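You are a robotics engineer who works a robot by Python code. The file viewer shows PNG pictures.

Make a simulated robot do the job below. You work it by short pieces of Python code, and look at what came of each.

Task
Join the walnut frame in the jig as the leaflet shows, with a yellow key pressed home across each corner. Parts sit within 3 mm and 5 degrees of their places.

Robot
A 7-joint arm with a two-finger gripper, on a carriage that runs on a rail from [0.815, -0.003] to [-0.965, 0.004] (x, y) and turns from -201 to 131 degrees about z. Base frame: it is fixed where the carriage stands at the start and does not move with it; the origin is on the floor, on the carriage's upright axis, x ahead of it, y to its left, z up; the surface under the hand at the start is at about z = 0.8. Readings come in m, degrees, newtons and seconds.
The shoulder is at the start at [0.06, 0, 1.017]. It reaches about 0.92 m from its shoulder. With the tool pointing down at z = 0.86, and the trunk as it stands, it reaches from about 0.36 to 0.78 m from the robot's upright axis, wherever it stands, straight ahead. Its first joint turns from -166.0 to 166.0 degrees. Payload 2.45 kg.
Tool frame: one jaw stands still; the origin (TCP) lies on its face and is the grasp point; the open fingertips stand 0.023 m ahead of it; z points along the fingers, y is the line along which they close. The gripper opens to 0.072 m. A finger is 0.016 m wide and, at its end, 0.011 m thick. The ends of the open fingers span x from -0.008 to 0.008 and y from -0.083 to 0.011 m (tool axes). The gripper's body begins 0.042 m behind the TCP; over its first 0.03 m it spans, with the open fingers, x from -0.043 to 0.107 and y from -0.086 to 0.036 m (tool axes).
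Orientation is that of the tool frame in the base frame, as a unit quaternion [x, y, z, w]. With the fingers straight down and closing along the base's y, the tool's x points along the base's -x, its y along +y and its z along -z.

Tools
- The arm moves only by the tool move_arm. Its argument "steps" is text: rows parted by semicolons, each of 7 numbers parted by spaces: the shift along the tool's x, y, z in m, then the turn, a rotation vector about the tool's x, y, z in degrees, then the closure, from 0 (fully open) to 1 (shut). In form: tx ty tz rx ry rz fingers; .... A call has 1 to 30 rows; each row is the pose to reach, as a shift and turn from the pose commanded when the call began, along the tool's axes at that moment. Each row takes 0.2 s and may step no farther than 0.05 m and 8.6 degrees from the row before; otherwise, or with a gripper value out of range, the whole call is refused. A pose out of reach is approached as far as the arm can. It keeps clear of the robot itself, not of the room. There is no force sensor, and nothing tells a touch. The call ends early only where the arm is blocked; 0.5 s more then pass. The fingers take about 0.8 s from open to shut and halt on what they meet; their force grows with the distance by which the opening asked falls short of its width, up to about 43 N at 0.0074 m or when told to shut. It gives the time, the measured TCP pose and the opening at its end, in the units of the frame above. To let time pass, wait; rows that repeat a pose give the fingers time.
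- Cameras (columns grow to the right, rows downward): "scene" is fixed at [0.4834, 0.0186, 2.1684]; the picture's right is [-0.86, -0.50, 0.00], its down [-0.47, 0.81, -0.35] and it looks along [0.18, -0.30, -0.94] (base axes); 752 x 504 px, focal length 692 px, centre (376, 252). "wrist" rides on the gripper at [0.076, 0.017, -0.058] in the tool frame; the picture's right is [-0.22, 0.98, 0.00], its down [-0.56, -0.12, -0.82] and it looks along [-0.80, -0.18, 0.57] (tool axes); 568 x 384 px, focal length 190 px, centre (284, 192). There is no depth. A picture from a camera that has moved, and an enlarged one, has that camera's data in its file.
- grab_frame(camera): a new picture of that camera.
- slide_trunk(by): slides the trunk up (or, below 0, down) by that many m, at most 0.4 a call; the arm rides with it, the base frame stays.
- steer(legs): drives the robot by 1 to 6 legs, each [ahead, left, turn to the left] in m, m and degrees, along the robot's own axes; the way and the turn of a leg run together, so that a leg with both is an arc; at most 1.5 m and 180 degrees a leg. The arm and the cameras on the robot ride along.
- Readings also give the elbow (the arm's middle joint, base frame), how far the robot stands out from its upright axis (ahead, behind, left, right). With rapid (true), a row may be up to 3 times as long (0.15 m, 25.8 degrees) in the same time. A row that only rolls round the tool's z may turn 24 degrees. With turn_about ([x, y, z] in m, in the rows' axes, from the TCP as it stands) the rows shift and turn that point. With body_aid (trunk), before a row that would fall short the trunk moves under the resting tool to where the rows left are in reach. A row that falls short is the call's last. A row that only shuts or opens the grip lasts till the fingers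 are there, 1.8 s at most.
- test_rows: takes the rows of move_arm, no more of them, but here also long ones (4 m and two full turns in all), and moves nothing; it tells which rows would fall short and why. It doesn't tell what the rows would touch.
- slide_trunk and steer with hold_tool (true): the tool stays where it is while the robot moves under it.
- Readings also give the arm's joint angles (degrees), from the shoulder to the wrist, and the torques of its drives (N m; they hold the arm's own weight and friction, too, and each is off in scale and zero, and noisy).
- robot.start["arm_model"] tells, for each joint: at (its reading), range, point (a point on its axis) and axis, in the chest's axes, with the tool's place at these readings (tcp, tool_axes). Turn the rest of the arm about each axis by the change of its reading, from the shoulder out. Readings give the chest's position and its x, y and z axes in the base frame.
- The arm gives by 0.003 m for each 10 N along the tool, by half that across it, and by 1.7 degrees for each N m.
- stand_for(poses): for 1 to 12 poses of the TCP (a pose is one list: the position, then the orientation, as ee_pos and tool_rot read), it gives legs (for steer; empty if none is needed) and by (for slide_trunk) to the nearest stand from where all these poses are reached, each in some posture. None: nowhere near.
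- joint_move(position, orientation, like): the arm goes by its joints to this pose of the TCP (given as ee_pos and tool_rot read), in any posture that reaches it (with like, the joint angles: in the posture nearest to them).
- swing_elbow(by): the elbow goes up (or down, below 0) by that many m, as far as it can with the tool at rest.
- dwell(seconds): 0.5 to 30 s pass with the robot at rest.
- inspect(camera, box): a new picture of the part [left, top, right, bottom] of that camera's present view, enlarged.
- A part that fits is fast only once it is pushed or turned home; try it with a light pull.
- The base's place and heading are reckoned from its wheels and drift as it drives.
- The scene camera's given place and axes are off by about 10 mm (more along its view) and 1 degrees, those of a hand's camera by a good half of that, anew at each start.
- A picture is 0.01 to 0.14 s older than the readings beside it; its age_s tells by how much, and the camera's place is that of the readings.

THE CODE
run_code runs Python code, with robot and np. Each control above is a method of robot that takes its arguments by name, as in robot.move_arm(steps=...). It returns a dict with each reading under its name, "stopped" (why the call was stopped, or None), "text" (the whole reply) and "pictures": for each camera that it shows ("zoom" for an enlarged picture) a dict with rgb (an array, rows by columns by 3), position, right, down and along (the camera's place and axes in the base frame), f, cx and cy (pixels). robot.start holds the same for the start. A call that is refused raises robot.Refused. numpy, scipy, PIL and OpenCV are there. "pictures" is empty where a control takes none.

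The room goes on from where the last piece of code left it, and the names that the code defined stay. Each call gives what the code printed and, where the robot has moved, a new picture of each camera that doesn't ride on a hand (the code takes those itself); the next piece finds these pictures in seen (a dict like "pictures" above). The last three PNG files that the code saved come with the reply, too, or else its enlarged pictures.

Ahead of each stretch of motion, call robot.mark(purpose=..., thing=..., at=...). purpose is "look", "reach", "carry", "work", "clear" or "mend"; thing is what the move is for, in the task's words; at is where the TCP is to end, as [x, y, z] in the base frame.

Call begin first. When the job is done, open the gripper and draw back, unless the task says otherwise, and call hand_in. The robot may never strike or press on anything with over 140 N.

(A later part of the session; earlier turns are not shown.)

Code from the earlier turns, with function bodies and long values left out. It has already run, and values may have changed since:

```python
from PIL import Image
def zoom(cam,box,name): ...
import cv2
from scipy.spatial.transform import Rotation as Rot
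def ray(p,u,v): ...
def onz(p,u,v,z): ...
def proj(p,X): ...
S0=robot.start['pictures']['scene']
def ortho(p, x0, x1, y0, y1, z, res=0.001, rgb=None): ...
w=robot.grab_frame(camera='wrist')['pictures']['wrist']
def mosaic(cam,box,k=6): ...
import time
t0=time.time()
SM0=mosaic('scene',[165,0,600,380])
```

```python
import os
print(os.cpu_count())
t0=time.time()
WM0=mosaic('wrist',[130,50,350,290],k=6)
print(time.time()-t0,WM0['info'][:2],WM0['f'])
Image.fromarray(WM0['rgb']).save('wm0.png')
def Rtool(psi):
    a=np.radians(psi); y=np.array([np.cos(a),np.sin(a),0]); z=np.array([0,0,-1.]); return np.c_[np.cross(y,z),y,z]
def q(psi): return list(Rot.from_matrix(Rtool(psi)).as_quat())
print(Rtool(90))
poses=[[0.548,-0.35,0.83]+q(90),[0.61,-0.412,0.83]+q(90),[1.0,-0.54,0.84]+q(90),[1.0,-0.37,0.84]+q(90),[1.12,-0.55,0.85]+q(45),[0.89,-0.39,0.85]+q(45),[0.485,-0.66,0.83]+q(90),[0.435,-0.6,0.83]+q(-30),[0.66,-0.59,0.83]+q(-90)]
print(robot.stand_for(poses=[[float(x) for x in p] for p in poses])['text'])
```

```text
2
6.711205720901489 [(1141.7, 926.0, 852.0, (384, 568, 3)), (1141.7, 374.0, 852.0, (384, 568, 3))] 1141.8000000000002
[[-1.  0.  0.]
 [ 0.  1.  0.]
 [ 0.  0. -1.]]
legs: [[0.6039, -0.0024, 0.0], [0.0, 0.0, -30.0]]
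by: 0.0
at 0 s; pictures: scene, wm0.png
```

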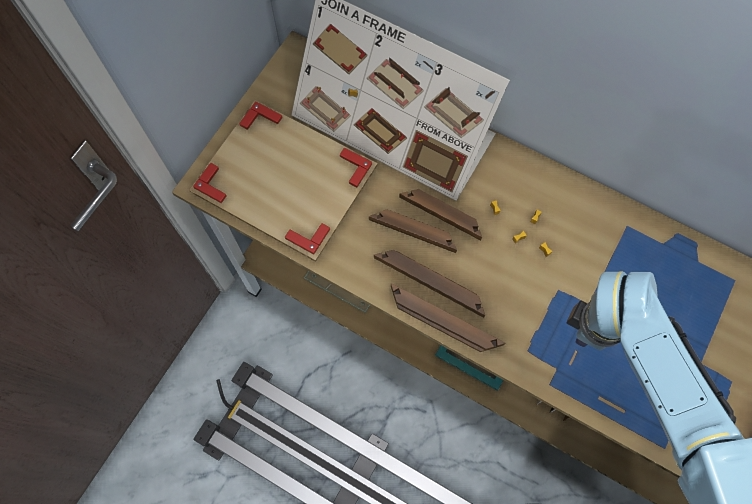

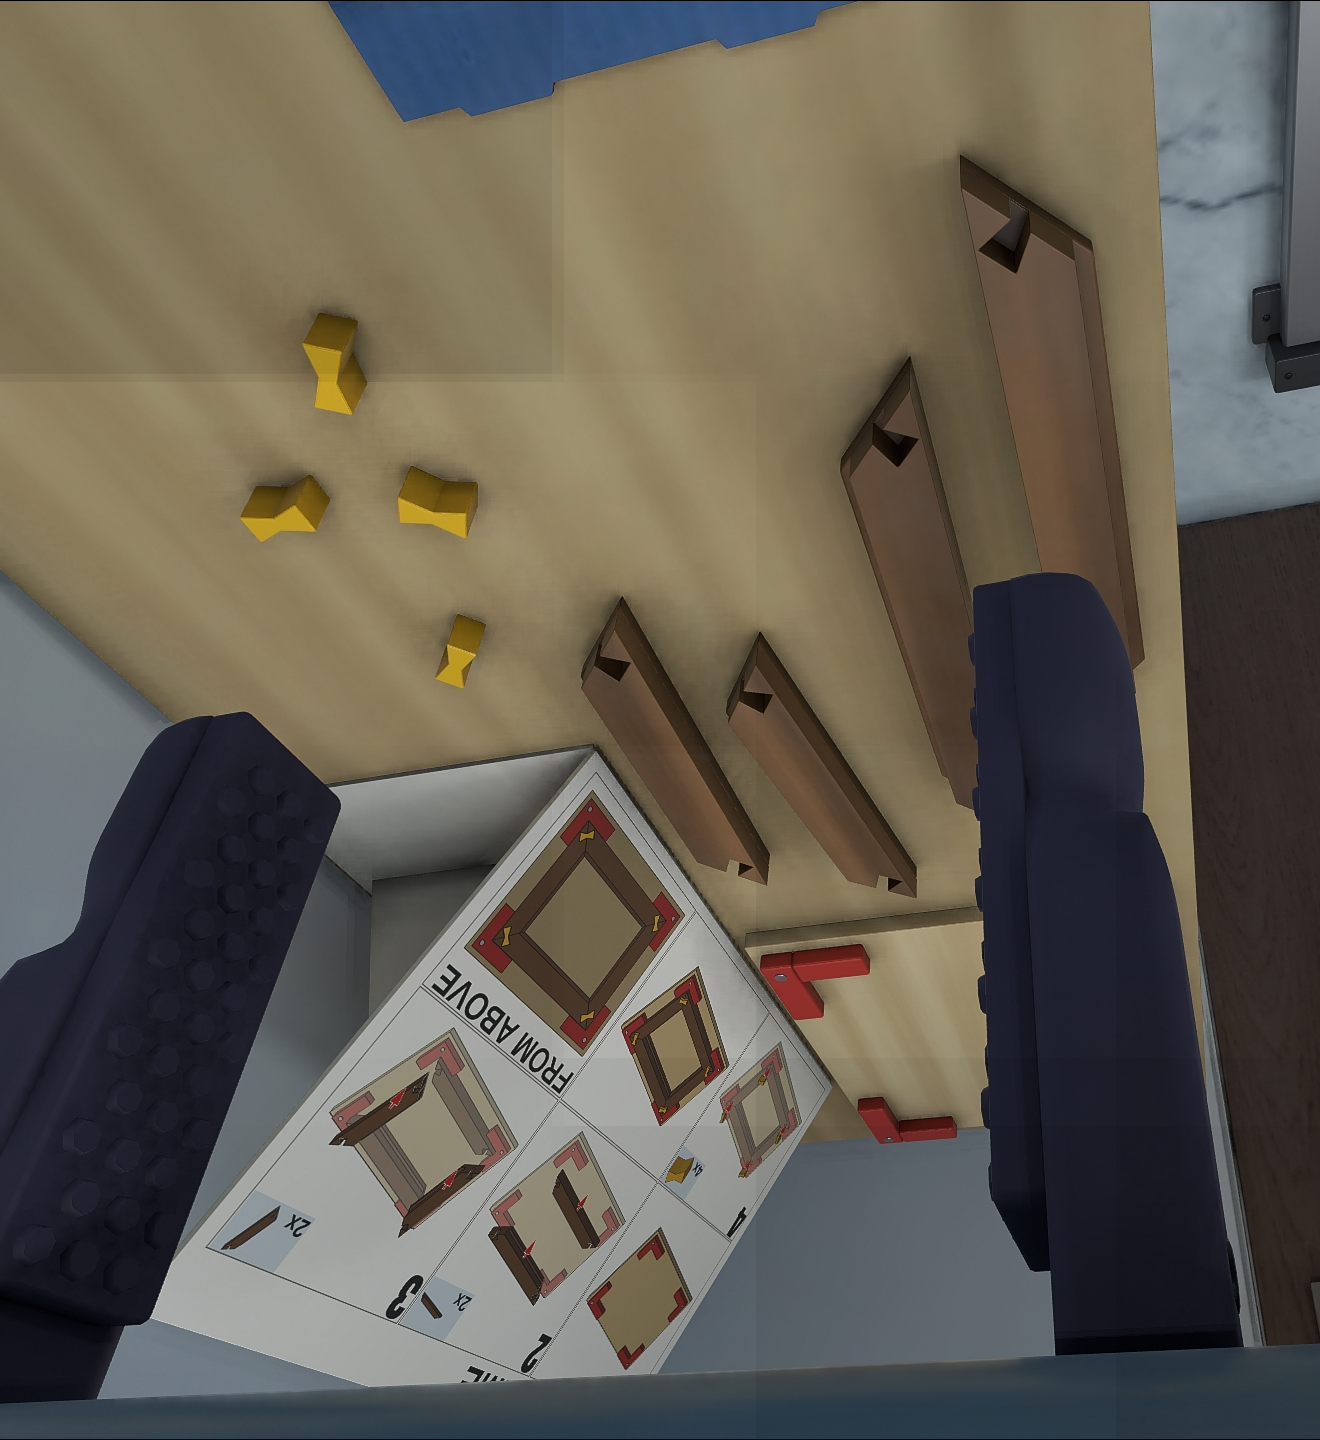

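```python
lib=r'''
import numpy as np, cv2, copy
from PIL import Image
from scipy.spatial.transform import Rotation as Rot
from scipy.ndimage import map_coordinates
PAR={}; PRI={}
def addp(n,v,s):
    PAR[n]=np.atleast_1d(np.array(v,float)).copy(); PRI[n]=(PAR[n].copy(),np.broadcast_to(np.array(s,float),PAR[n].shape).copy())
def rv(v): return cv2.Rodrigues(np.array(v,float))[0]
def Rz(a): c,s=np.cos(a),np.sin(a); return np.array([[c,-s,0],[s,c,0],[0,0,1.]])
S2=np.sqrt(.5)
# ---- shapes: return verts, edges, prisms(list of (poly2d,z0,z1))
def rail_shape(P,kind,full=False):
    L=P['Ll'][0] if kind=='long' else P['Ls'][0]
    w,wl,H,hl,d,a0,a1,b,hp=P['rail']
    V=[];pl={}
    for s in(1,-1):
        m=np.array([-s*S2,S2]); n=np.array([-s*S2,-S2]); T=np.array([s*L/2,0])
        A=T+m*(d-a0);D=T+m*(d+a0);B=T+m*(d-a1)+n*b;C=T+m*(d+a1)+n*b
        I=np.array([s*(L/2-w),w]);J=np.array([s*(L/2-w-wl),w+wl])
        pl[s]=(T,A,B,C,D,I,J)
        for p,z in((T,H),(A,H),(B,H),(C,H),(D,H),(I,H),(A,H-hp),(B,H-hp),(C,H-hp),(D,H-hp),(I,hl),(J,hl),(J,0),(T,0)):
            V.append((p[0],p[1],z))
    V=np.array(V)
    if not full: return V
    e=[(0,1),(1,2),(2,3),(3,4),(4,5),(0,13),(5,10),(10,11),(11,12),(12,13),(6,7),(7,8),(8,9),(9,6),(1,6),(4,9)]
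    E=e+[(i+14,j+14) for i,j in e]+[(0,14),(5,19),(10,24),(11,25),(12,26),(13,27)]
    p,m=pl[1],pl[-1]; z=lambda B:np.array([B[0],0])
    pr=[([p[0],p[6],m[6],m[0]],0,hl),([p[0],p[5],m[5],m[0]],hl-1e-3,H-hp),([p[0],p[1],p[2],z(p[2])],hl,H),([m[0],m[1],m[2],z(m[2])],hl,H),
        ([z(p[2]),p[2],p[3],m[3],m[2],z(m[2])],hl,H),([p[3],p[4],p[5],m[5],m[4],m[3]],hl,H)]
    return V,[(i,j,None) for i,j in E],pr
def key_shape(P,kind,full=False):
    l,e,wa,h=P['key']
    pts=[(l/2,-e/2),(l/2,e/2),(0,wa/2),(-l/2,e/2),(-l/2,-e/2),(0,-wa/2)]
    V=np.array([(x,y,z) for z in(h,0) for x,y in pts])
    if not full: return V
    E=[(i,(i+1)%6) for i in range(6)]+[(6+i,6+(i+1)%6) for i in range(6)]+[(i,i+6) for i in(0,1,3,4)]
    return V,[(i,j,None) for i,j in E],[([pts[0],pts[1],pts[2],pts[5]],0,h),([pts[2],pts[3],pts[4],pts[5]],0,h)]
BE=[(0,1,(4,2)),(1,2,(4,1)),(2,3,(4,3)),(3,0,(4,0)),(4,5,(5,2)),(5,6,(5,1)),(6,7,(5,3)),(7,4,(5,0)),(0,4,(0,2)),(1,5,(1,2)),(2,6,(1,3)),(3,7,(0,3))]
BN=np.array([(-1,0,0),(1,0,0),(0,-1,0),(0,1,0),(0,0,1),(0,0,-1.)])
def boxv(x0,x1,y0,y1,z0,z1,r=0):
    x0,x1=min(x0,x1)+r,max(x0,x1)-r;y0,y1=min(y0,y1)+r,max(y0,y1)-r
    return [(x,y,z) for z in(z1-r,z0+r) for x,y in((x0,y0),(x1,y0),(x1,y1),(x0,y1))]
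def jig_shape(P,kind,full=False):
    bx,by,tb,ix,iy,bw,la,lb,hb,r=P['jigd']
    bs=[(-bx,bx,-by,by,0,tb)]
    for sx in(1,-1):
        for sy in(1,-1):
            bs+=[(sx*(ix+bw),sx*(ix-la),sy*iy,sy*(iy+bw),tb,tb+hb),(sx*ix,sx*(ix+bw),sy*iy,sy*(iy-lb),tb,tb+hb)]
    V=np.array(sum([boxv(*b,r=(r if k else 0)) for k,b in enumerate(bs)],[]))
    if not full: return V
    E=[(i,j,None) for i,j,_ in BE[:4]]
    for k in range(1,9): E+=[(i+8*k,j+8*k,(BN[f[0]],BN[f[1]])) for i,j,f in BE[:8]]
    pr=[([v[:2] for v in np.array(boxv(*b,r=(r if k else 0)))[:4]],b[4]+(r if k else 0),b[5]-(r if k else 0)) for k,b in enumerate(bs)]
    return V,E,pr
SH={'long':rail_shape,'short':rail_shape,'key':key_shape,'jig':jig_shape}
SHP={'long':['Ll','rail'],'short':['Ls','rail'],'key':['key'],'jig':['jigd']}
# instance = (kind, pose param, frame) ; frames: table(x,y,yaw) board(x,y,yaw in jig frame) jig6 / tool (6 dof)
def cam_pose(P,v):
    if v['cam']=='scene':
        d=P['sc']; return rv(d[3:])@v['R0'], v['p0']+d[:3]
    Re,pe=ee_pose(P,v); h=P['he']
    return Re@rv(h[3:])@v['Rhe'], pe+Re@(v['phe']+h[:3])
def ee_pose(P,v):
    d=P['ee_'+v['name']]
    return rv(d[3:])@v['Re'], v['pe']+d[:3]
def inst_pose(P,v,ins):
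    k,n,fr=ins[:3]; a=P[n]
    if fr=='table': return Rz(a[2]),np.array([a[0],a[1],P['zt'][0]])
    if fr in('board','board6'):
        j=P['jig']; Rj=Rz(j[2]); pj=np.array([j[0],j[1],P['zt'][0]+P['jigd'][2]])
        if fr=='board': return Rj@Rz(a[2]),pj+Rj@np.array([a[0],a[1],0])
        return Rj@Rz(a[5])@rv([a[3],a[4],0]),pj+Rj@a[:3]
    if fr=='tool':
        Re,pe=ee_pose(P,v); return Re@rv(a[3:])@ins[3],pe+Re@a[:3]
def deps(v,ins):
    k,n,fr=ins[:3]; d=SHP[k]+[n]
    d+=['sc'] if v['cam']=='scene' else ['he']
    if 'pe' in v and (v['cam']=='wrist')!=(fr=='tool'): d+=['ee_'+v['name']]
    if fr!='tool': d+=['zt']
    if fr in('board','board6'): d+=['jig','jigd']
    return list(dict.fromkeys(d))
def prj(v,Rc,pc,X):
    Y=(X-pc)@Rc; z=np.maximum(Y[:,2],1e-4)
    return np.c_[v['cx']+v['f']*Y[:,0]/z,v['cy']+v['f']*Y[:,1]/z],Y[:,2]
def occluded(X,pc,solids):
    occ=np.zeros(len(X),bool)
    for R,p,prs in solids:
        a=(X-p)@R; c=(pc-p)@R; D=c-a; Ld=np.linalg.norm(D,axis=1)
        for poly,z0,z1 in prs:
            poly=np.array(poly); cen=poly.mean(0); N=[];O=[]
            for i in range(len(poly)):
                e=poly[(i+1)%len(poly)]-poly[i]; n=np.array([e[1],-e[0]])/max(np.linalg.norm(e),1e-9)
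                if n@(cen-poly[i])>0:n=-n
                N.append([n[0],n[1],0]);O.append(n@poly[i])
            N=np.array(N+[[0,0,1],[0,0,-1]]);O=np.array(O+[z1,-z0])-2e-5
            num=O-a@N.T; den=D@N.T
            with np.errstate(divide='ignore',invalid='ignore'): t=num/den
            t0=np.max(np.where(den<0,t,0),1); t1=np.min(np.where(den>0,t,1),1)
            ok=~np.any((den==0)&(num<0),1)
            occ|=ok&(t1>np.maximum(t0,2e-4/Ld))
    return occ
def samples(P,v,step=10,margin=5):
    Rc,pc=cam_pose(P,v); geo=[]
    for ins in v['ins']:
        R,p=inst_pose(P,v,ins); V,E,pr=SH[ins[0]](P,ins[0],True); geo.append((R,p,V@R.T+p,E,pr))
    solids=[(g[0],g[1],g[4]) for g in geo]; out=[]; Hh,Ww=v['rgb'].shape[:2]
    for ins,(R,p,V,E,pr) in zip(v['ins'],geo):
        rows=[]
        for i,j,rn in E:
            sg=0;off=np.zeros(3)
            if rn is not None:
                dv=pc-(V[i]+V[j])/2; n1,n2=R@rn[0],R@rn[1]
                if (dv@n1)*(dv@n2)>=0: continue
                nn=np.cross(V[j]-V[i],dv); nn/=np.linalg.norm(nn)
                if nn@(n1+n2)<0: nn=-nn
                off=nn*P['jigd'][9]
            tt=np.linspace(0,1,400); X=V[i]+np.outer(tt,V[j]-V[i])+off
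            uv,z=prj(v,Rc,pc,X); ok=(z>0.02)&(uv[:,0]>12)&(uv[:,0]<Ww-12)&(uv[:,1]>12)&(uv[:,1]<Hh-12)
            if ok.sum()<3: continue
            tt,uv,X=tt[ok],uv[ok],X[ok]; s=np.r_[0,np.cumsum(np.linalg.norm(np.diff(uv,axis=0),axis=1))]
            Ls=s[-1]-2*margin
            if Ls<1: continue
            n=int(min(max(Ls/step,1),40)); ss=margin+(np.arange(n)+.5)/n*Ls; t=np.interp(ss,s,tt)
            d=(uv[-1]-uv[0])/s[-1]
            if rn is not None:
                u2,_=prj(v,Rc,pc,np.array([X[0],X[0]+off])); sg=np.sign((u2[1]-u2[0])@np.array([-d[1],d[0]]))
            for k in t: rows.append((i,j,k,sg,d[0],d[1],*(V[i]+k*(V[j]-V[i])+off)))
        if not rows: out.append(np.zeros((0,11))); continue
        rows=np.array(rows); X=rows[:,6:9]; uv,_=prj(v,Rc,pc,X)
        ok=~occluded(X,pc,solids)&~v['mask'][uv[:,1].astype(int),uv[:,0].astype(int)]
        out.append(np.c_[rows,uv][ok])
    return out
def match(P,v,rad=6,step=10,thr=1.2,only=None):
    S=samples(P,v,step); old=v.get('obs',{}); v['obs']={}; o=np.arange(-rad-1,rad+1.01,.5); tl=np.arange(-3,3.1,1.5)
    allu=np.concatenate([s[:,9:11] for s in S]) if S else None
    for ins,s in zip(v['ins'],S):
        if only is not None and ins[1] not in only:
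            if ins[1] in old: v['obs'][ins[1]]=old[ins[1]]
            continue
        if not len(s) or ins[1] in v.get('skip',()): continue
        d=s[:,4:6]; n=np.c_[-d[:,1],d[:,0]]; uv=s[:,9:11]
        pts=uv[:,None,None,:]+o[None,:,None,None]*n[:,None,None,:]+tl[None,None,:,None]*d[:,None,None,:]-.5
        pr=np.stack([map_coordinates(v['sm'][...,c],[pts[...,1],pts[...,0]],order=1,output='f4',mode='nearest') for c in range(3)],-1).mean(2)
        g=np.linalg.norm(pr[:,2:]-pr[:,:-2],axis=-1); oo=o[1:-1]
        pk=np.zeros_like(g,bool); pk[:,1:-1]=(g[:,1:-1]>=g[:,:-2])&(g[:,1:-1]>g[:,2:])
        sc=np.where(pk,np.sqrt(g)*np.exp(-.5*(oo/(rad*.6))**2),0)*(g>thr*2); k=sc.argmax(1); r=np.arange(len(s)); ok=sc[r,k]>0
        k=np.clip(k,1,g.shape[1]-2); a,b,c=g[r,k-1],g[r,k],g[r,k+1]
        dd=oo[k]+.5*np.clip(.5*(a-c)/np.minimum(a-2*b+c,-1e-6),-1,1)
        m=uv+dd[:,None]*n
        v['obs'][ins[1]]=dict(i=s[ok,0].astype(int),j=s[ok,1].astype(int),t=s[ok,2],sg=s[ok,3],m=m[ok],w=np.clip(b[ok]/10,.3,1))
def resid(P,v,ins):
    ob=v['obs'][ins[1]]; Rc,pc=cam_pose(P,v); R,p=inst_pose(P,v,ins)
    Y=(SH[ins[0]](P,ins[0])@R.T+p-pc)@Rc; A,B=Y[ob['i']],Y[ob['j']]
    l=np.cross(A,B); l/=np.linalg.norm(l[:,:2],axis=1)[:,None]
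    r=l[:,0]*(ob['m'][:,0]-v['cx'])+l[:,1]*(ob['m'][:,1]-v['cy'])+l[:,2]*v['f']
    if ins[0]=='jig':
        X=A+ob['t'][:,None]*(B-A)
        r=r-ob['sg']*P['jigd'][9]*v['f']/X[:,2]*np.sqrt(1+l[:,2]**2)
    return r
EXTRA=[]
def solve(views,free=None,iters=4,c=1.0,sig=1.5):
    P=PAR; blocks=[(v,ins) for v in views for ins in v['ins'] if ins[1] in v.get('obs',{}) and len(v['obs'][ins[1]]['i'])]
    names=list(dict.fromkeys(sum([deps(v,i) for v,i in blocks],[])))
    if free is not None: names=[n for n in names if (free(n) if callable(free) else n in free)]
    ix={};N=0
    for n in names: ix[n]=N;N+=len(P[n])
    for it in range(iters):
        Hs=np.zeros((N,N));g=np.zeros(N)
        for n in names:
            k=np.arange(ix[n],ix[n]+len(P[n])); Hs[k,k]+=1/PRI[n][1]**2; g[k]+=(P[n]-PRI[n][0])/PRI[n][1]**2
        items=[(lambda P,v=v,ins=ins:resid(P,v,ins),deps(v,ins),v['obs'][ins[1]]['w']/sig,c) for v,ins in blocks]+[(f,d,1.,1e9) for f,d in EXTRA]
        for fn,dp,w0,cc in items:
            cols=[];J=[];dp=[n for n in dp if n in ix]
            if not dp: continue
            r=fn(P); w=w0/np.sqrt(1+(r/cc)**2)
            for n in dp:
                for k in range(len(P[n])):
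                    P[n][k]+=1e-6; J.append((fn(P)-r)*1e6*w); P[n][k]-=1e-6; cols.append(ix[n]+k)
            J=np.array(J); Hs[np.ix_(cols,cols)]+=J@J.T; g[cols]+=J@(r*w)
        dx=-np.linalg.solve(Hs,g)
        for n in names: P[n]+=dx[ix[n]:ix[n]+len(P[n])]
    C=np.linalg.inv(Hs); sd=np.sqrt(np.diag(C))
    return {n:sd[ix[n]:ix[n]+len(P[n])] for n in names}
def report(views):
    for v in views:
        print(v['name'],' '.join('%s:%d/%.2f'%(ins[1],len(r),np.median(abs(r))) for ins in v['ins'] if ins[1] in v.get('obs',{}) for r in [resid(PAR,v,ins)] if len(r)))
def draw(v,name,box=None,scale=1,obs=False,gain=1.0):
    S=samples(PAR,v,step=5,margin=1); im=v['rgb']
    if box is None:
        uv=np.concatenate([s[:,9:11] for s in S]); box=[max(int(uv[:,0].min())-30,0),max(int(uv[:,1].min())-30,0),int(uv[:,0].max())+30,int(uv[:,1].max())+30]
    im=cv2.resize(np.clip(im[box[1]:box[3],box[0]:box[2]]*float(gain),0,255).astype('u1'),None,fx=scale,fy=scale,interpolation=cv2.INTER_CUBIC if scale>=1 else cv2.INTER_AREA)
    def dots(uv,col):
        for u in (uv-box[:2])*scale-.5: cv2.circle(im,(int(u[0]*16),int(u[1]*16)),14,col,-1,cv2.LINE_AA,4)
    for s in S: dots(s[:,9:11],(0,255,0))
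    if obs:
        for o in v['obs'].values(): dots(o['m'],(255,0,255))
    if name: Image.fromarray(im).save(name)
    return im
VIEWS={}
def mkview(name,M,cam,ins,rd=None,sig=(4e-4,1.5e-3)):
    v=dict(name=name,cam=cam,rgb=M['rgb'],f=M['f'],cx=M['cx'],cy=M['cy'],ins=list(ins))
    v['sm']=cv2.GaussianBlur(M['rgb'],(0,0),.8)
    b=cv2.GaussianBlur(M['rgb'].astype('f4'),(0,0),2.5)
    m=((b[...,2]>b[...,0]+4)|(b.sum(2)<3)).astype('u1'); m=cv2.morphologyEx(m,cv2.MORPH_OPEN,np.ones((15,15),'u1'))
    v['mask']=cv2.dilate(m,np.ones((17,17),'u1'))>0
    R=Rot.from_matrix(np.c_[M['right'],M['down'],M['along']]).as_matrix()
    v['R0']=R;v['p0']=np.array(M['position'])
    if rd is not None:
        v['Re']=Rot.from_quat(rd['tool_rot']).as_matrix();v['pe']=np.array(rd['ee_pos']); v['rd']={k:x for k,x in rd.items() if k!='pictures'}
        addp('ee_'+name,np.zeros(6),[sig[0]]*3+[sig[1]]*3)
        if cam=='wrist': v['Rhe']=v['Re'].T@R; v['phe']=v['Re'].T@(v['p0']-v['pe'])
    VIEWS[name]=v
    return v
def pic(v):
    R,p=cam_pose(PAR,v); return dict(rgb=v['rgb'],position=p,right=R[:,0],down=R[:,1],along=R[:,2],f=v['f'],cx=v['cx'],cy=v['cy'])
'''
open('fitlib.py','w').write(lib)
exec(lib)
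addp('sc',np.zeros(6),[.01,.01,.015,.017,.017,.017]); addp('he',np.zeros(6),[.005]*3+[.01]*3)
addp('zt',0.795,0.02); addp('Ll',.260,.004); addp('Ls',.200,.004)
addp('rail',[.030,.006,.020,.008,.0212,.0035,.0066,.0125,.012],.003)
addp('key',[.024,.012,.006,.018],.003)
addp('jigd',[.160,.130,.009,.132,.102,.020,.05,.045,.012,.001],[.005]*9+[.001])
o2=lambda u,v:np.array([0.40+u*.0003,-0.32-v*.0003])
def railinit(n,a,b):
    a,b=o2(*a),o2(*b); d=b-a; addp(n,[*(a+b)/2,np.arctan2(d[1],d[0])],[.05,.05,.2])
railinit('r4',(62,211),(929,190)); railinit('r3',(1134,310),(266,312)); railinit('r2',(1312,543),(649,634)); railinit('r1',(1211,809),(541,806))
def keyinit(n,a,b):
    a,b=o2(*a),o2(*b); d=b-a; c=(a+b)/2; addp(n,[*c,np.arctan2(d[1],d[0])],[.05,.05,.3])
keyinit('k4',(82,940),(153,977)); keyinit('k3',(297,986),(338,917)); keyinit('k2',(284,1192),(283,1112)); keyinit('k1',(538,1040),(596,1096))
addp('jig',[0.82+610*.0003,-0.32-512*.0003,0.003],[.05,.05,.1])
INS=dict(r4=('long','r4','table'),r3=('long','r3','table'),r2=('short','r2','table'),r1=('short','r1','table'),jig=('jig','jig','table'),**{k:('key',k,'table') for k in('k1','k2','k3','k4')})
vS0=mkview('S0',SM0,'scene',INS.values())
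for rad in(10,8,5,3,3):
    match(PAR,vS0,rad); sd=solve([vS0],c=rad/4)
report([vS0])
for n in sd: print(n,PAR[n],sd[n])
draw(vS0,'d1.png',box=[1180,1100,2400,2150]); draw(vS0,'d2.png',box=[100,560,1320,1600])
```

```text
S0 r4:273/0.17 r3:197/0.09 r2:187/0.12 r1:152/0.24 jig:323/0.23 k1:21/0.14 k2:20/0.19 k3:21/0.32 k4:21/0.14
Ll [0.2599] [0.0022]
rail [0.0298 0.0061 0.0215 0.008  0.0215 0.0038 0.0073 0.013  0.0139] [0.0003 0.0001 0.0003 0.0003 0.0002 0.0002 0.0002 0.0002 0.0005]
r4 [ 0.5358 -0.3731  0.0341] [0.0096 0.0092 0.0148]
sc [ 0.0044 -0.0029  0.0009  0.0067  0.0139  0.0051] [0.0089 0.0087 0.0127 0.0028 0.0027 0.0147]
zt [0.7934] [0.0141]
r3 [ 0.5972 -0.4054 -3.1293] [0.0098 0.0093 0.0148]
Ls [0.1999] [0.0017]
r2 [ 0.6816 -0.4873 -2.9962] [0.0104 0.0098 0.0149]
r1 [ 0.6506 -0.5531  3.1477] [0.0109 0.0099 0.0149]
jigd [0.1592 0.1291 0.009  0.1313 0.1014 0.0201 0.0503 0.0454 0.0199 0.0042] [0.0014 0.0012 0.0049 0.0012 0.0009 0.0003 0.0006 0.0005 0.0005 0.0006]
jig [ 0.9883 -0.4623  0.0106] [0.011  0.0116 0.0148]
key [0.0245 0.0124 0.0056 0.0191] [0.0003 0.0003 0.0005 0.0005]
k1 [ 0.5586 -0.633  -0.7603] [0.0115 0.0101 0.0248]
k2 [ 0.4739 -0.6588  1.5907] [0.0118 0.0102 0.0225]
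k3 [ 0.4836 -0.5984  1.0428] [0.0112 0.01   0.0255]
k4 [ 0.4236 -0.6017 -0.4687] [0.0113 0.0101 0.0259]
at 0 s; pictures: d1.png, d2.png
```

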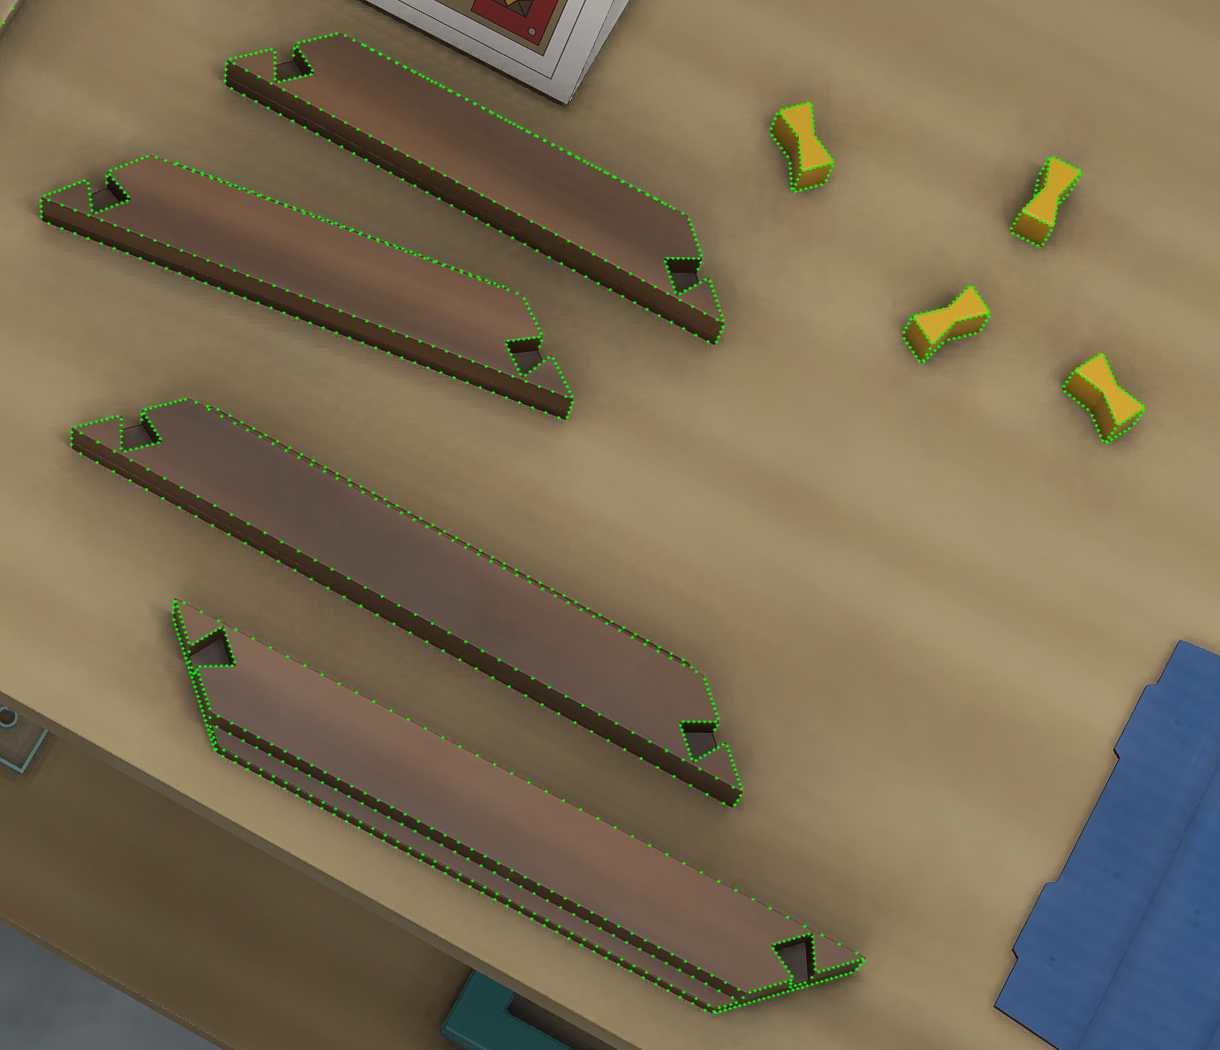

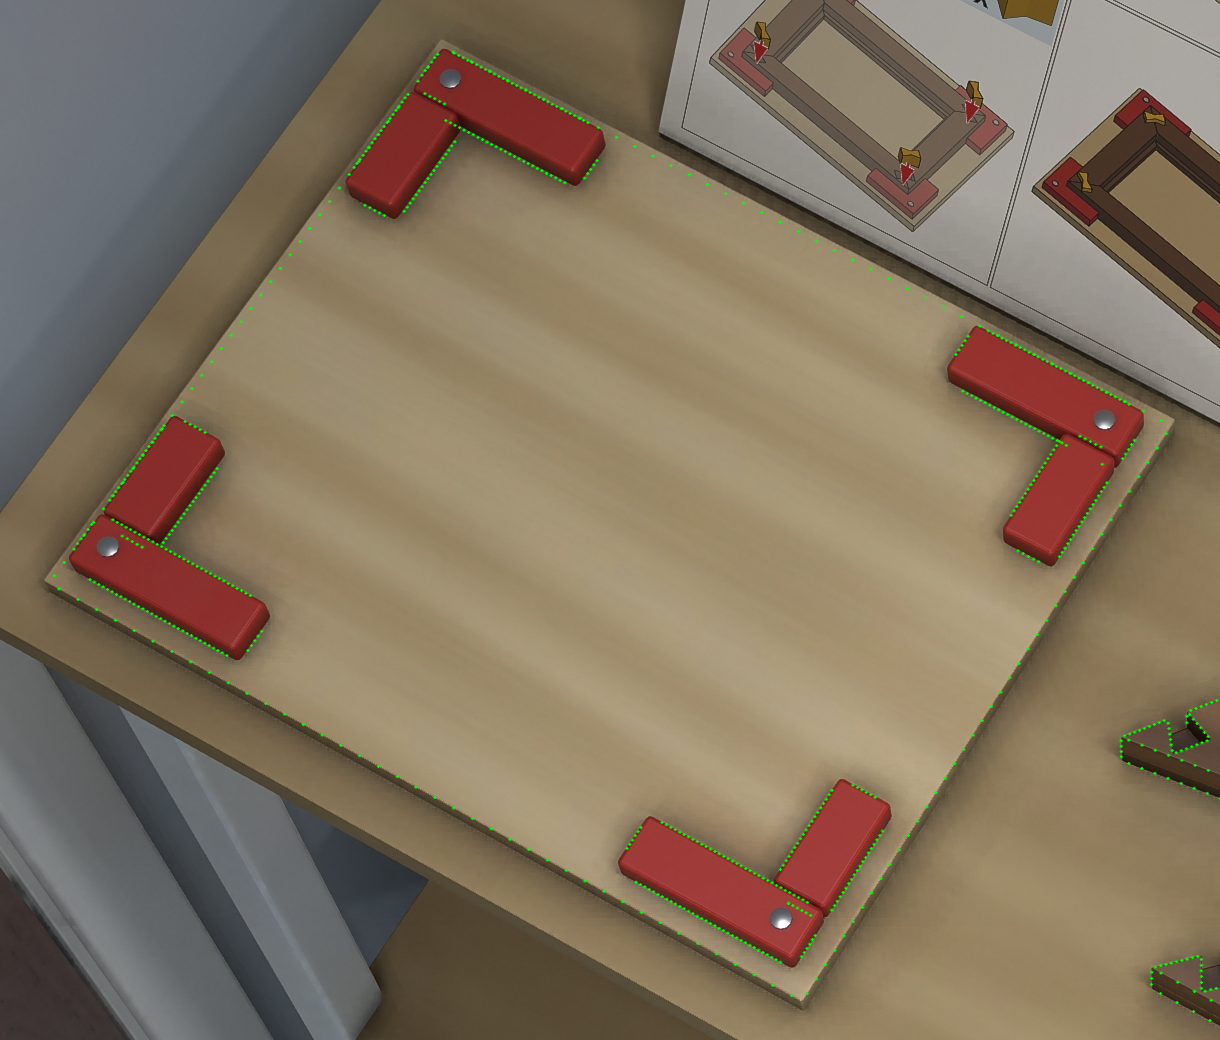

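```python
lib=lib.replace("E=[(i,j,None) for i,j,_ in BE[:4]]","E=[(i,j,None) for i,j,_ in BE[:8]]")
_P,_PR,_V=PAR,PRI,VIEWS
exec(lib); PAR,PRI,VIEWS=_P,_PR,_V
addp('jigd',[.161,.131,.009,.1315,.1015,.020,.05,.045,.014,.0015],[.005]*9+[.0003])
PAR['jig'][:2]+=[0.001,-0.001]
for rad in(10,6,4,3,3):
    match(PAR,vS0,rad); sd=solve([vS0],c=rad/4)
report([vS0])
for n in ('jigd','jig','sc'): print(n,PAR[n],sd[n])
vW0=mkview('W0',WM0,'wrist',INS.values(),robot.start)
print(vW0['phe'],vW0['Rhe'])
draw(vS0,'d2.png',box=[100,560,1320,1600]); draw(vW0,'d1.png')
```

```text
S0 r4:266/0.18 r3:192/0.10 r2:182/0.10 r1:181/0.20 jig:480/0.13 k1:21/0.15 k2:19/0.17 k3:21/0.25 k4:21/0.14
jigd [0.1606 0.1304 0.0109 0.1316 0.1014 0.0206 0.0508 0.0457 0.0136 0.0016] [0.0014 0.0011 0.0004 0.0011 0.0009 0.0002 0.0005 0.0004 0.0003 0.0003]
jig [ 0.9919 -0.4612  0.0083] [0.0109 0.0115 0.0148]
sc [ 0.0036 -0.0038  0.0017  0.0097  0.0113  0.0038] [0.0089 0.0087 0.0127 0.0022 0.0022 0.0147]
[ 0.0749  0.0178 -0.058 ] [[-0.2193 -0.559  -0.7996]
 [ 0.9757 -0.1254 -0.1799]
 [ 0.0003 -0.8196  0.5729]]
at 0 s; pictures: d2.png, d1.png
```

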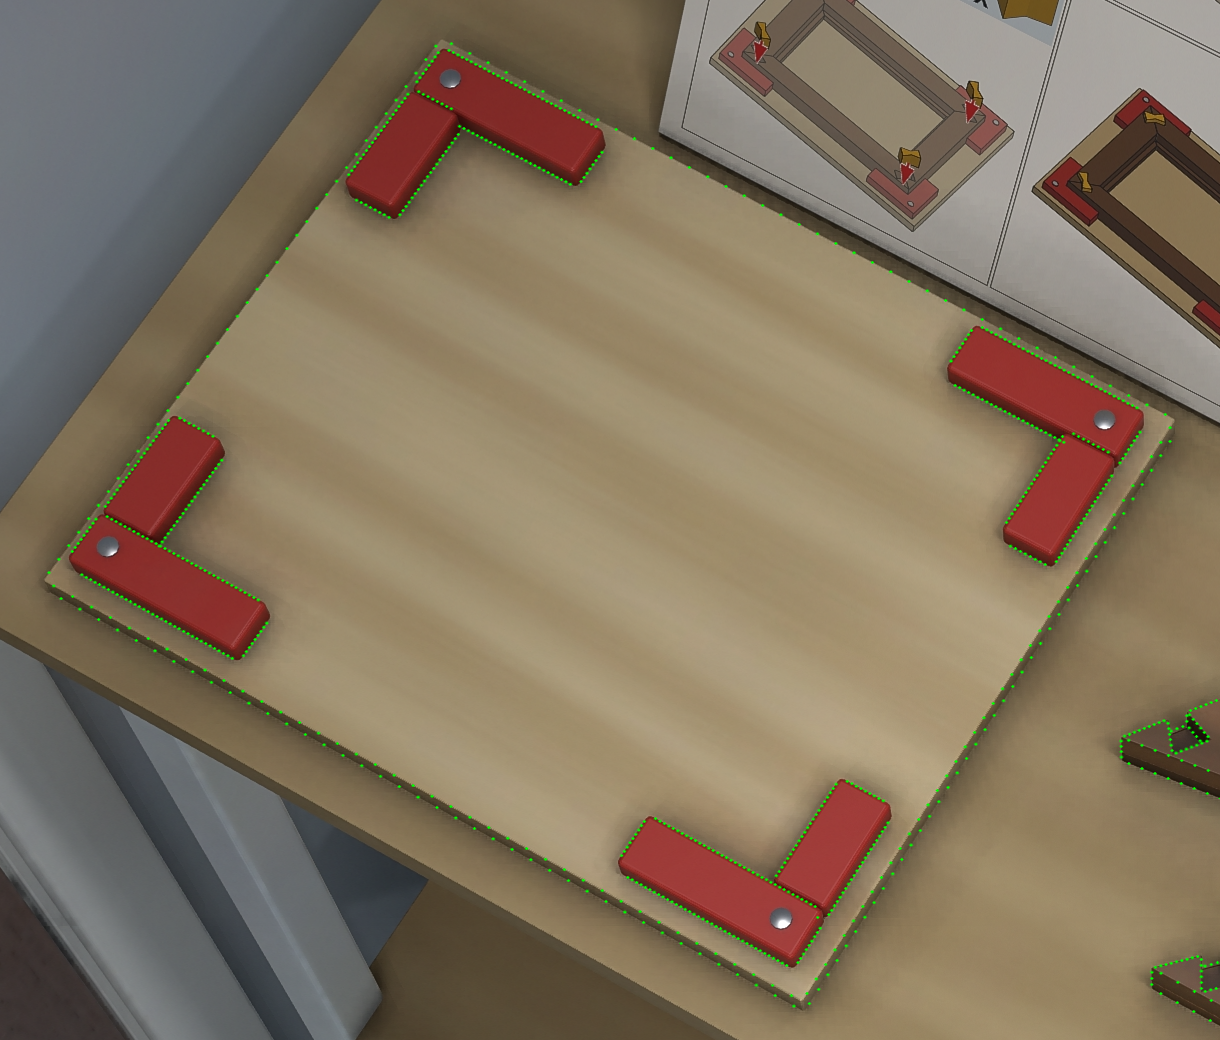

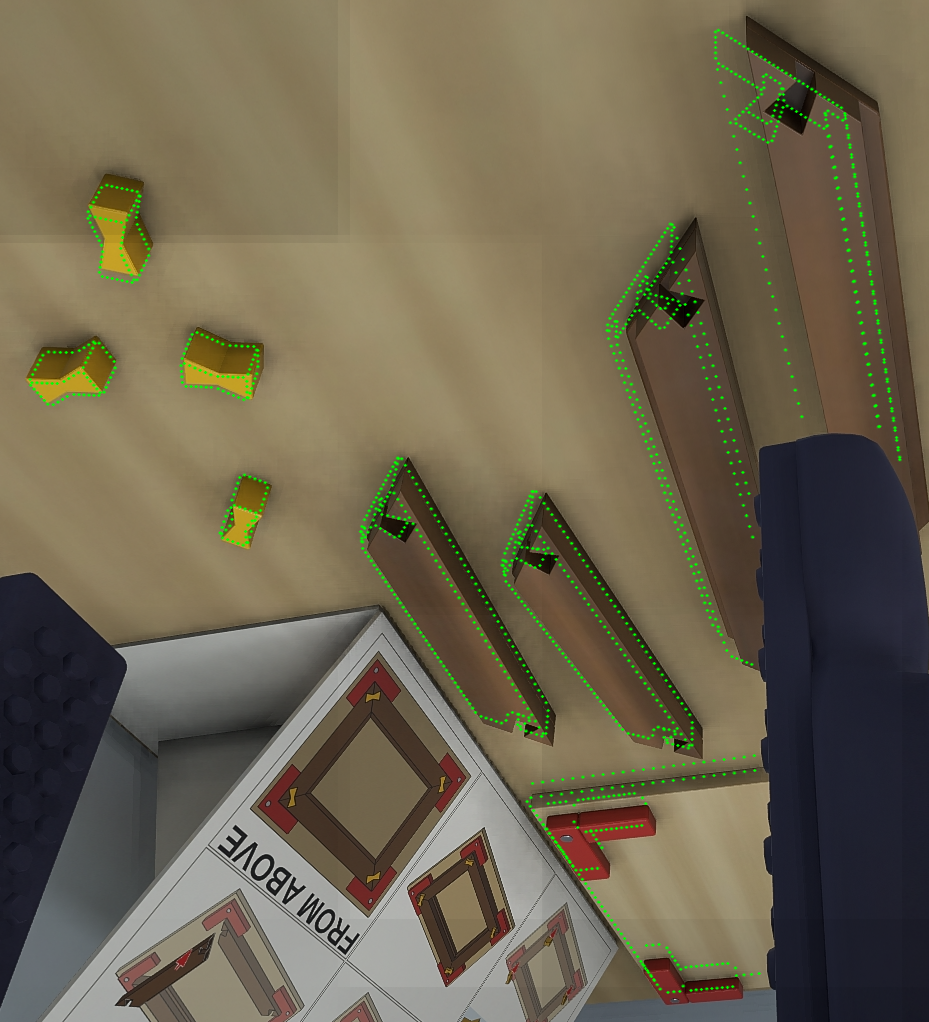

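```python
def ptres(v,items):
    def f(P):
        Rc,pc=cam_pose(P,v); out=[]
        for ins,k,uv in items:
            R,p=inst_pose(P,v,ins); X=SH[ins[0]](P,ins[0])[k]@R.T+p
            out+=list((prj(v,Rc,pc,X[None])[0][0]-uv)/2)
        return np.array(out)
    return (f,list(dict.fromkeys(sum([deps(v,i[0]) for i in items],[]))))
EXTRA[:]=[ptres(vW0,[(INS['r4'],27,(961,155)),(INS['r3'],13,(910,357)),(INS['r1'],13,(622,597)),(INS['r2'],13,(760,632)),(INS['r2'],14,(916,897)),(INS['r1'],14,(767,884))])]
def solve_all(views,**k):
    return solve(views,**k)
lib=lib.replace("names=list(dict.fromkeys(sum([deps(v,i) for v,i in blocks],[])))","names=list(dict.fromkeys(sum([deps(v,i) for v,i in blocks],[])+sum([list(d) for f,d in EXTRA],[])))").replace("EXTRA=[]\n","").replace("PAR={}; PRI={}\n","").replace("VIEWS={}\n","")
exec(lib)
sd=solve([vS0]); print(EXTRA[0][0](PAR)); EXTRA[:]=[]
for rad in(8,5,3,3):
    match(PAR,vS0,3); match(PAR,vW0,rad); sd=solve([vS0,vW0],c=rad/4)
report([vS0,vW0])
for n in sd: print(n,PAR[n],sd[n])
draw(vW0,'d1.png')
# leaflet corners by stereo
def tri(rays):
    A=np.zeros((3,3));b=np.zeros(3)
    for p,d in rays: M=np.eye(3)-np.outer(d,d); A+=M;b+=M@p
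    return np.linalg.solve(A,b)
pS,pW=pic(vS0),pic(vW0)
print('leaf bottom',tri([(pS['position'],ray(pS,1180+567,1100+103)),(pW['position'],ray(pW,596,748))]))
print('leaf top',tri([(pS['position'],ray(pS,(509.5-165)*6,80*6)),(pW['position'],ray(pW,150,1318))]))
```

```text
[-0.1735  0.4028  0.0697 -0.1219 -0.0696 -0.355  -0.0624 -0.4878  0.2837  0.0679  0.0058  0.4391]
S0 r4:270/0.20 r3:197/0.09 r2:186/0.10 r1:186/0.22 jig:480/0.13 k1:21/0.16 k2:19/0.16 k3:21/0.23 k4:21/0.13
W0 r4:147/0.24 r3:138/0.16 r2:99/0.11 r1:104/0.18 jig:93/0.14 k1:18/0.16 k2:21/0.26 k3:21/0.17 k4:24/0.22
Ll [0.2595] [0.002]
rail [0.0296 0.0062 0.0216 0.0081 0.0214 0.0037 0.0072 0.0129 0.0137] [0.0002 0.0001 0.0002 0.0002 0.0002 0.0002 0.0002 0.0001 0.0004]
r4 [ 0.5306 -0.3629  0.0238] [0.0047 0.0047 0.008 ]
sc [-0.0002  0.0035  0.0087  0.0095  0.0115 -0.0045] [0.0055 0.0054 0.0086 0.0016 0.0017 0.008 ]
zt [0.8018] [0.0058]
r3 [ 0.5916 -0.3958 -3.1396] [0.005 0.005 0.008]
Ls [0.1996] [0.0016]
r2 [ 0.6751 -0.4784 -3.0065] [0.0054 0.0055 0.0081]
r1 [ 0.6434 -0.5438  3.137 ] [0.0055 0.0055 0.0081]
jigd [0.1602 0.1301 0.0111 0.1313 0.1012 0.0206 0.0506 0.0456 0.0134 0.0017] [0.0013 0.001  0.0003 0.001  0.0008 0.0002 0.0004 0.0004 0.0003 0.0003]
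jig [ 0.9826 -0.4574  0.0001] [0.007  0.0071 0.008 ]
key [0.0245 0.0124 0.0057 0.0192] [0.0003 0.0002 0.0003 0.0003]
k1 [ 0.5507 -0.6226 -0.7635] [0.0055 0.0054 0.0154]
k2 [ 0.4659 -0.6473  1.5827] [0.0054 0.0053 0.0151]
k3 [ 0.4762 -0.5872  1.0305] [0.0051 0.0051 0.0183]
k4 [ 0.4163 -0.5898 -0.4815] [0.0051 0.005  0.0148]
he [-0.0018 -0.0025  0.0014  0.0005  0.0053  0.0003] [0.0044 0.0044 0.0047 0.002  0.0017 0.008 ]
ee_W0 [ 0.     -0.     -0.     -0.      0.0001  0.    ] [0.0004 0.0004 0.0004 0.0015 0.0015 0.0015]
leaf bottom [ 0.6324 -0.5984  0.8044]
leaf top [ 0.6333 -0.7431  1.0703]
at 0 s; pictures: d1.png
```

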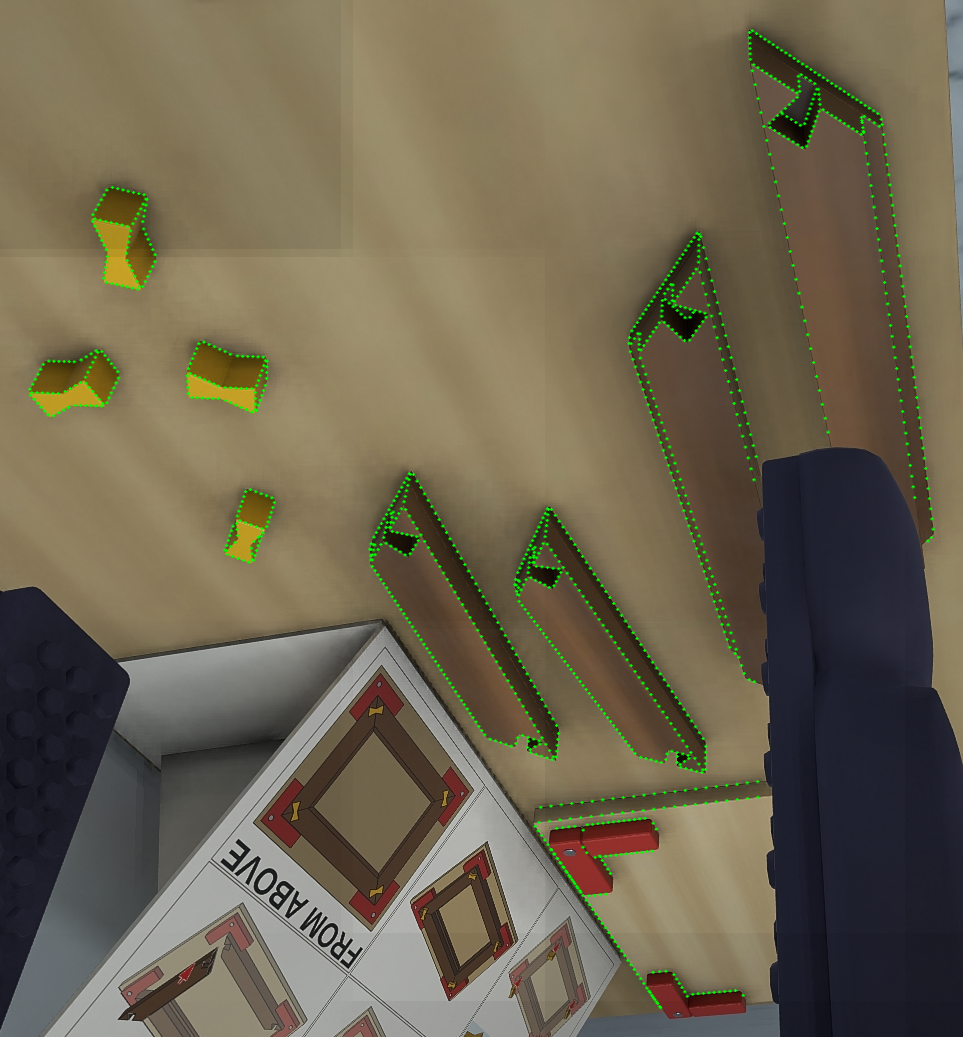

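```python
pS=pic(vS0); pS1=dict(pS,f=692.4,cx=376.,cy=252.)
for uv in[(222,290),(80,500),(240,282)]: print(onz(pS1,*uv,0.0))
print('table corner',onz(pS1,173,194,0.802))
pW=pic(vW0); Re,pe=ee_pose(PAR,vW0); Rc,pc=cam_pose(PAR,vW0)
pts=np.array([[.008,0,.023],[-.008,0,.023],[.008,.011,.023],[.008,-.0723,.023],[-.008,-.0723,.023],[.008,-.0833,.023],[.008,0,0],[.008,-.0723,0],[-.008,-.0723,0]])
uv=proj(pW,pts@Re.T+pe); print(uv)
im=np.clip(vW0['rgb']*2.2,0,255).astype('u1').copy()
for u in uv: cv2.circle(im,(int(u[0]),int(u[1])),3,(255,0,0),-1)
Image.fromarray(np.hstack([cv2.resize(im[560:1060,60:400],None,fx=2,fy=2),cv2.resize(im[480:980,880:1220],None,fx=2,fy=2)])).save('f.png')
```

```text
[ 1.2344 -0.2948 -0.    ]
[ 1.2323  0.4507 -0.    ]
[ 1.1988 -0.3471  0.    ]
table corner [ 1.1724 -0.305   0.802 ]
[[ 917.819   551.9525]
 [ 953.9189  676.5157]
 [1041.9901  529.9653]
 [ 209.655   677.3481]
 [ 313.4557  776.4022]
 [ 115.9222  693.9455]
 [ 916.2936  752.0407]
 [ 114.6663  868.0056]
 [ 241.3538  957.1969]]
at 0 s; pictures: f.png
```

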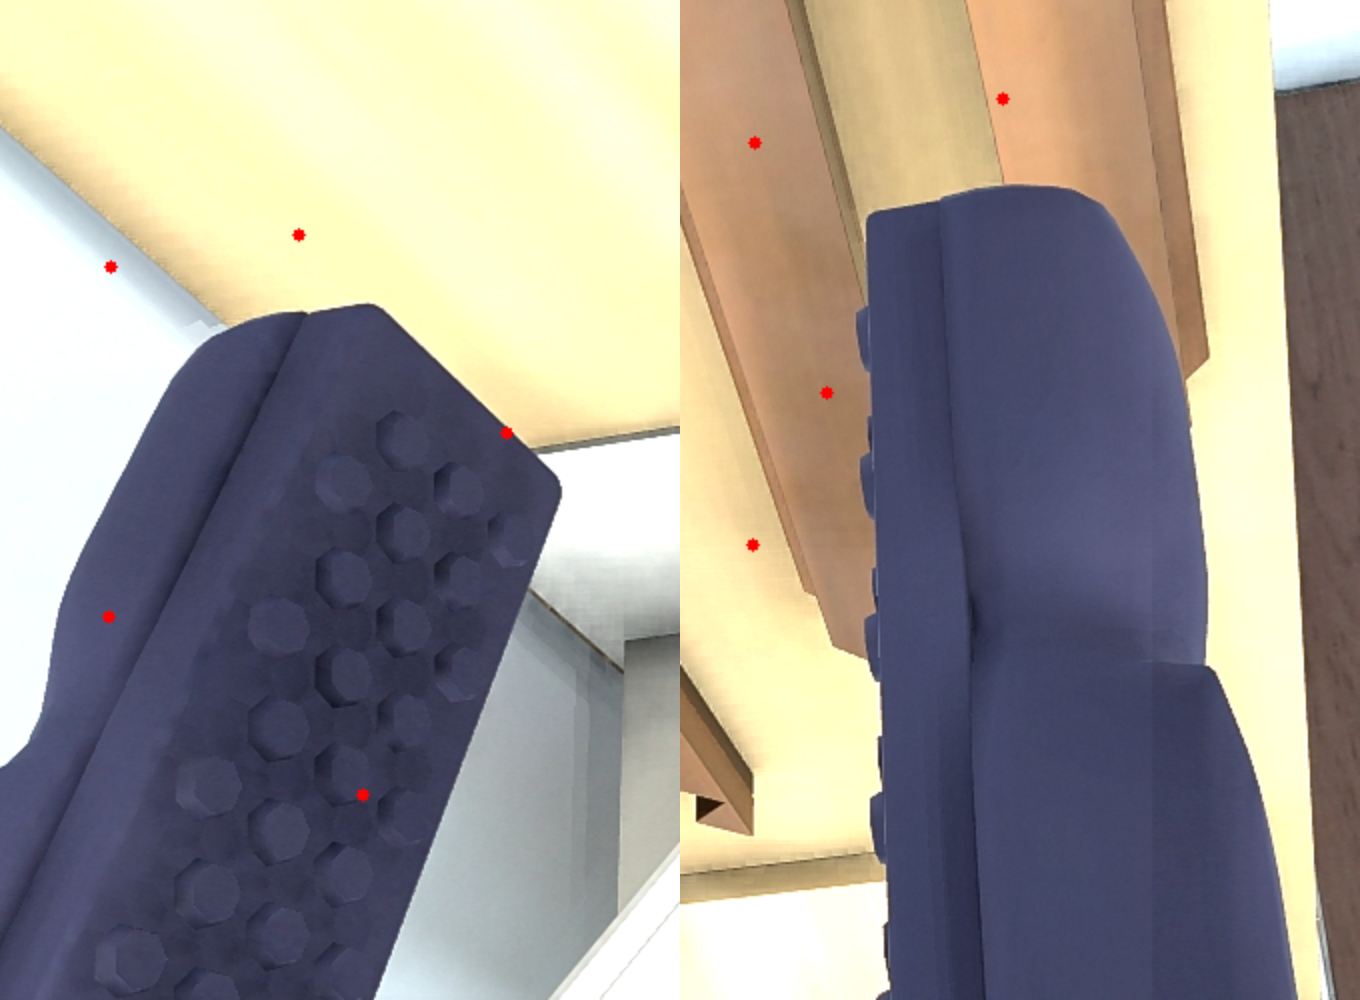

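```python
addp('fin',[.0075,.0004],[.0008,.0004])
def finres(v,items,sg=3.):
    def f(P):
        h=P['he']; Rc=rv(h[3:])@v['Rhe']; pc=v['phe']+h[:3]; out=[]
        for sx,g,uv in items:
            X=np.array([[sx*P['fin'][0],P['fin'][1] if g is None else -g-P['fin'][1],.023]])
            out+=list((prj(v,Rc,pc,X)[0][0]-uv)/sg)
        return np.array(out)
    return (f,['he','fin'])
EXTRA[:]=[finres(vW0,[(1,.0723,(246.5,710)),(-1,.0723,(342.5,804.5)),(1,None,(973,586.5))],4.)]
sd=solve([vS0,vW0]); print(EXTRA[0][0](PAR))
for n in ('he','fin','zt','sc','Ll','r4','r3','r2','r1','jig','k1','k2','k3','k4'): print(n,PAR[n],sd[n])
poses=[[0.53,-0.33,0.836]+q(91),[0.59,-0.396,0.836]+q(90),[0.98,-0.527,0.85]+q(90),[0.98,-0.357,0.85]+q(90),[1.11,-0.535,0.86]+q(45),[1.11,-0.535,0.92]+q(45),[0.875,-0.365,0.86]+q(45),[0.466,-0.635,0.83]+q(90),[0.466,-0.635,0.92]+q(90),[0.426,-0.596,0.83]+q(-28),[0.643,-0.574,0.836]+q(-90)]
print(robot.stand_for(poses=[[float(x) for x in p] for p in poses])['text'])
for xc,h in[(0.65,0),(0.68,-45),(0.72,-60),(0.74,-90)]:
    sh=np.array([xc+.06*np.cos(np.radians(h)),.06*np.sin(np.radians(h))])
    print(xc,h,np.array([np.linalg.norm(np.array(p[:2])-sh) for p in poses]).round(3))
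```

```text
[-0.1251  0.1531  0.1449 -0.2928 -0.0816  0.0492]
he [ 0.0002 -0.0064  0.0044  0.0004  0.0055  0.001 ] [0.001  0.0008 0.001  0.0019 0.0017 0.0059]
fin [0.0077 0.0004] [0.0003 0.0004]
zt [0.798] [0.0031]
sc [-0.0012  0.0004  0.0071  0.0093  0.0118 -0.0053] [0.0039 0.0036 0.0077 0.0016 0.0016 0.006 ]
Ll [0.2599] [0.002]
r4 [ 0.529  -0.3671  0.0232] [0.0024 0.0016 0.0061]
r3 [ 0.5902 -0.4001 -3.1403] [0.0029 0.002  0.0061]
r2 [ 0.6737 -0.4828 -3.0071] [0.0035 0.0026 0.0061]
r1 [ 0.6419 -0.5483  3.1364] [0.0033 0.0027 0.0061]
jig [ 0.9817 -0.4619 -0.0005] [0.0057 0.0043 0.0061]
k1 [ 0.5491 -0.6272 -0.7647] [0.0029 0.0027 0.0141]
k2 [ 0.4641 -0.6519  1.5824] [0.0025 0.0027 0.0139]
k3 [ 0.4745 -0.5917  1.0295] [0.0023 0.0023 0.017 ]
k4 [ 0.4144 -0.5943 -0.4821] [0.002  0.0022 0.0136]
legs: [[0.6039, -0.0024, 0.0], [0.0, 0.0, -30.0]]
by: 0.0
0.65 0 [0.376 0.414 0.592 0.448 0.668 0.668 0.401 0.68  0.68  0.66  0.578]
0.68 -45 [0.346 0.378 0.549 0.407 0.627 0.627 0.357 0.646 0.646 0.628 0.537]
0.72 -60 [0.355 0.379 0.528 0.382 0.602 0.602 0.337 0.649 0.649 0.633 0.533]
0.74 -90 [0.342 0.368 0.525 0.382 0.602 0.602 0.334 0.637 0.637 0.621 0.523]
at 0 s; pictures: scene
```

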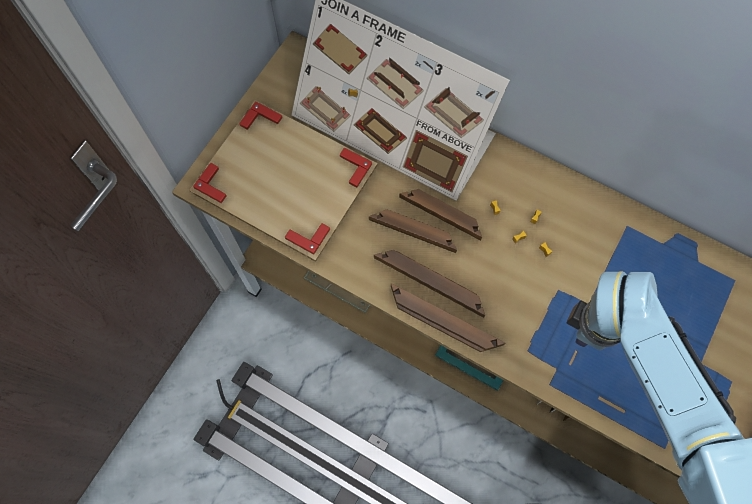

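```python
robot.mark(purpose='reach',thing='first long side of the walnut frame',at=[0.528,-0.335,0.832])
r=robot.steer(legs=[[0.20,-0.001,0.0]]); print(r['text'])
r=robot.steer(legs=[[0.48,-0.002,0.0],[0.0,0.0,-45.0]],hold_tool=True); print(r['text'])
RD=r
```

```text
t: 1.9
ee_pos: [0.5145, -0.3589, 1.122]
tool_rot: [0.002, 1.0, 0.0, -0.001]
grip_width: 0.0723
joint angles: [70.8, 13.4, 19.7, 102.0, -26.7, 77.2, -71.4]
joint torques: [-0.76, -14.52, 1.4, -8.28, -0.15, -0.03, -0.13]
elbow: [0.3188, -0.1183, 1.4043]
trunk travel left (down, up): [-0.5, 0.09]
robot x, y, heading: [0.2061, 0.0014, -0.4]
stands out: [0.821, 1.379, 0.219, 0.442]
chest position: [0.205, -0.0009, 1.0162]
chest axes: [[1.0, -0.0046, -0.0001], [0.0046, 1.0, 0.0], [0.0001, 0.0, 1.0]]
t: 18.3
ee_pos: [0.5201, -0.3613, 1.1212]
tool_rot: [-0.001, 1.0, 0.002, 0.0]
grip_width: 0.0723
joint angles: [86.1, 5.4, 7.2, 111.9, -21.6, 74.0, -143.7]
joint torques: [-0.69, -11.74, 0.72, -8.65, 0.1, -0.08, -0.1]
elbow: [0.6893, -0.1035, 1.4181]
trunk travel left (down, up): [-0.5, 0.09]
robot x, y, heading: [0.6953, -0.0023, -44.3]
stands out: [0.326, 1.425, 0.321, 1.384]
chest position: [0.6904, -0.0024, 1.0169]
chest axes: [[0.7158, -0.6984, 0.0], [0.6984, 0.7158, 0.0], [0.0, 0.0, 1.0]]
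at 18 s; pictures: scene
```

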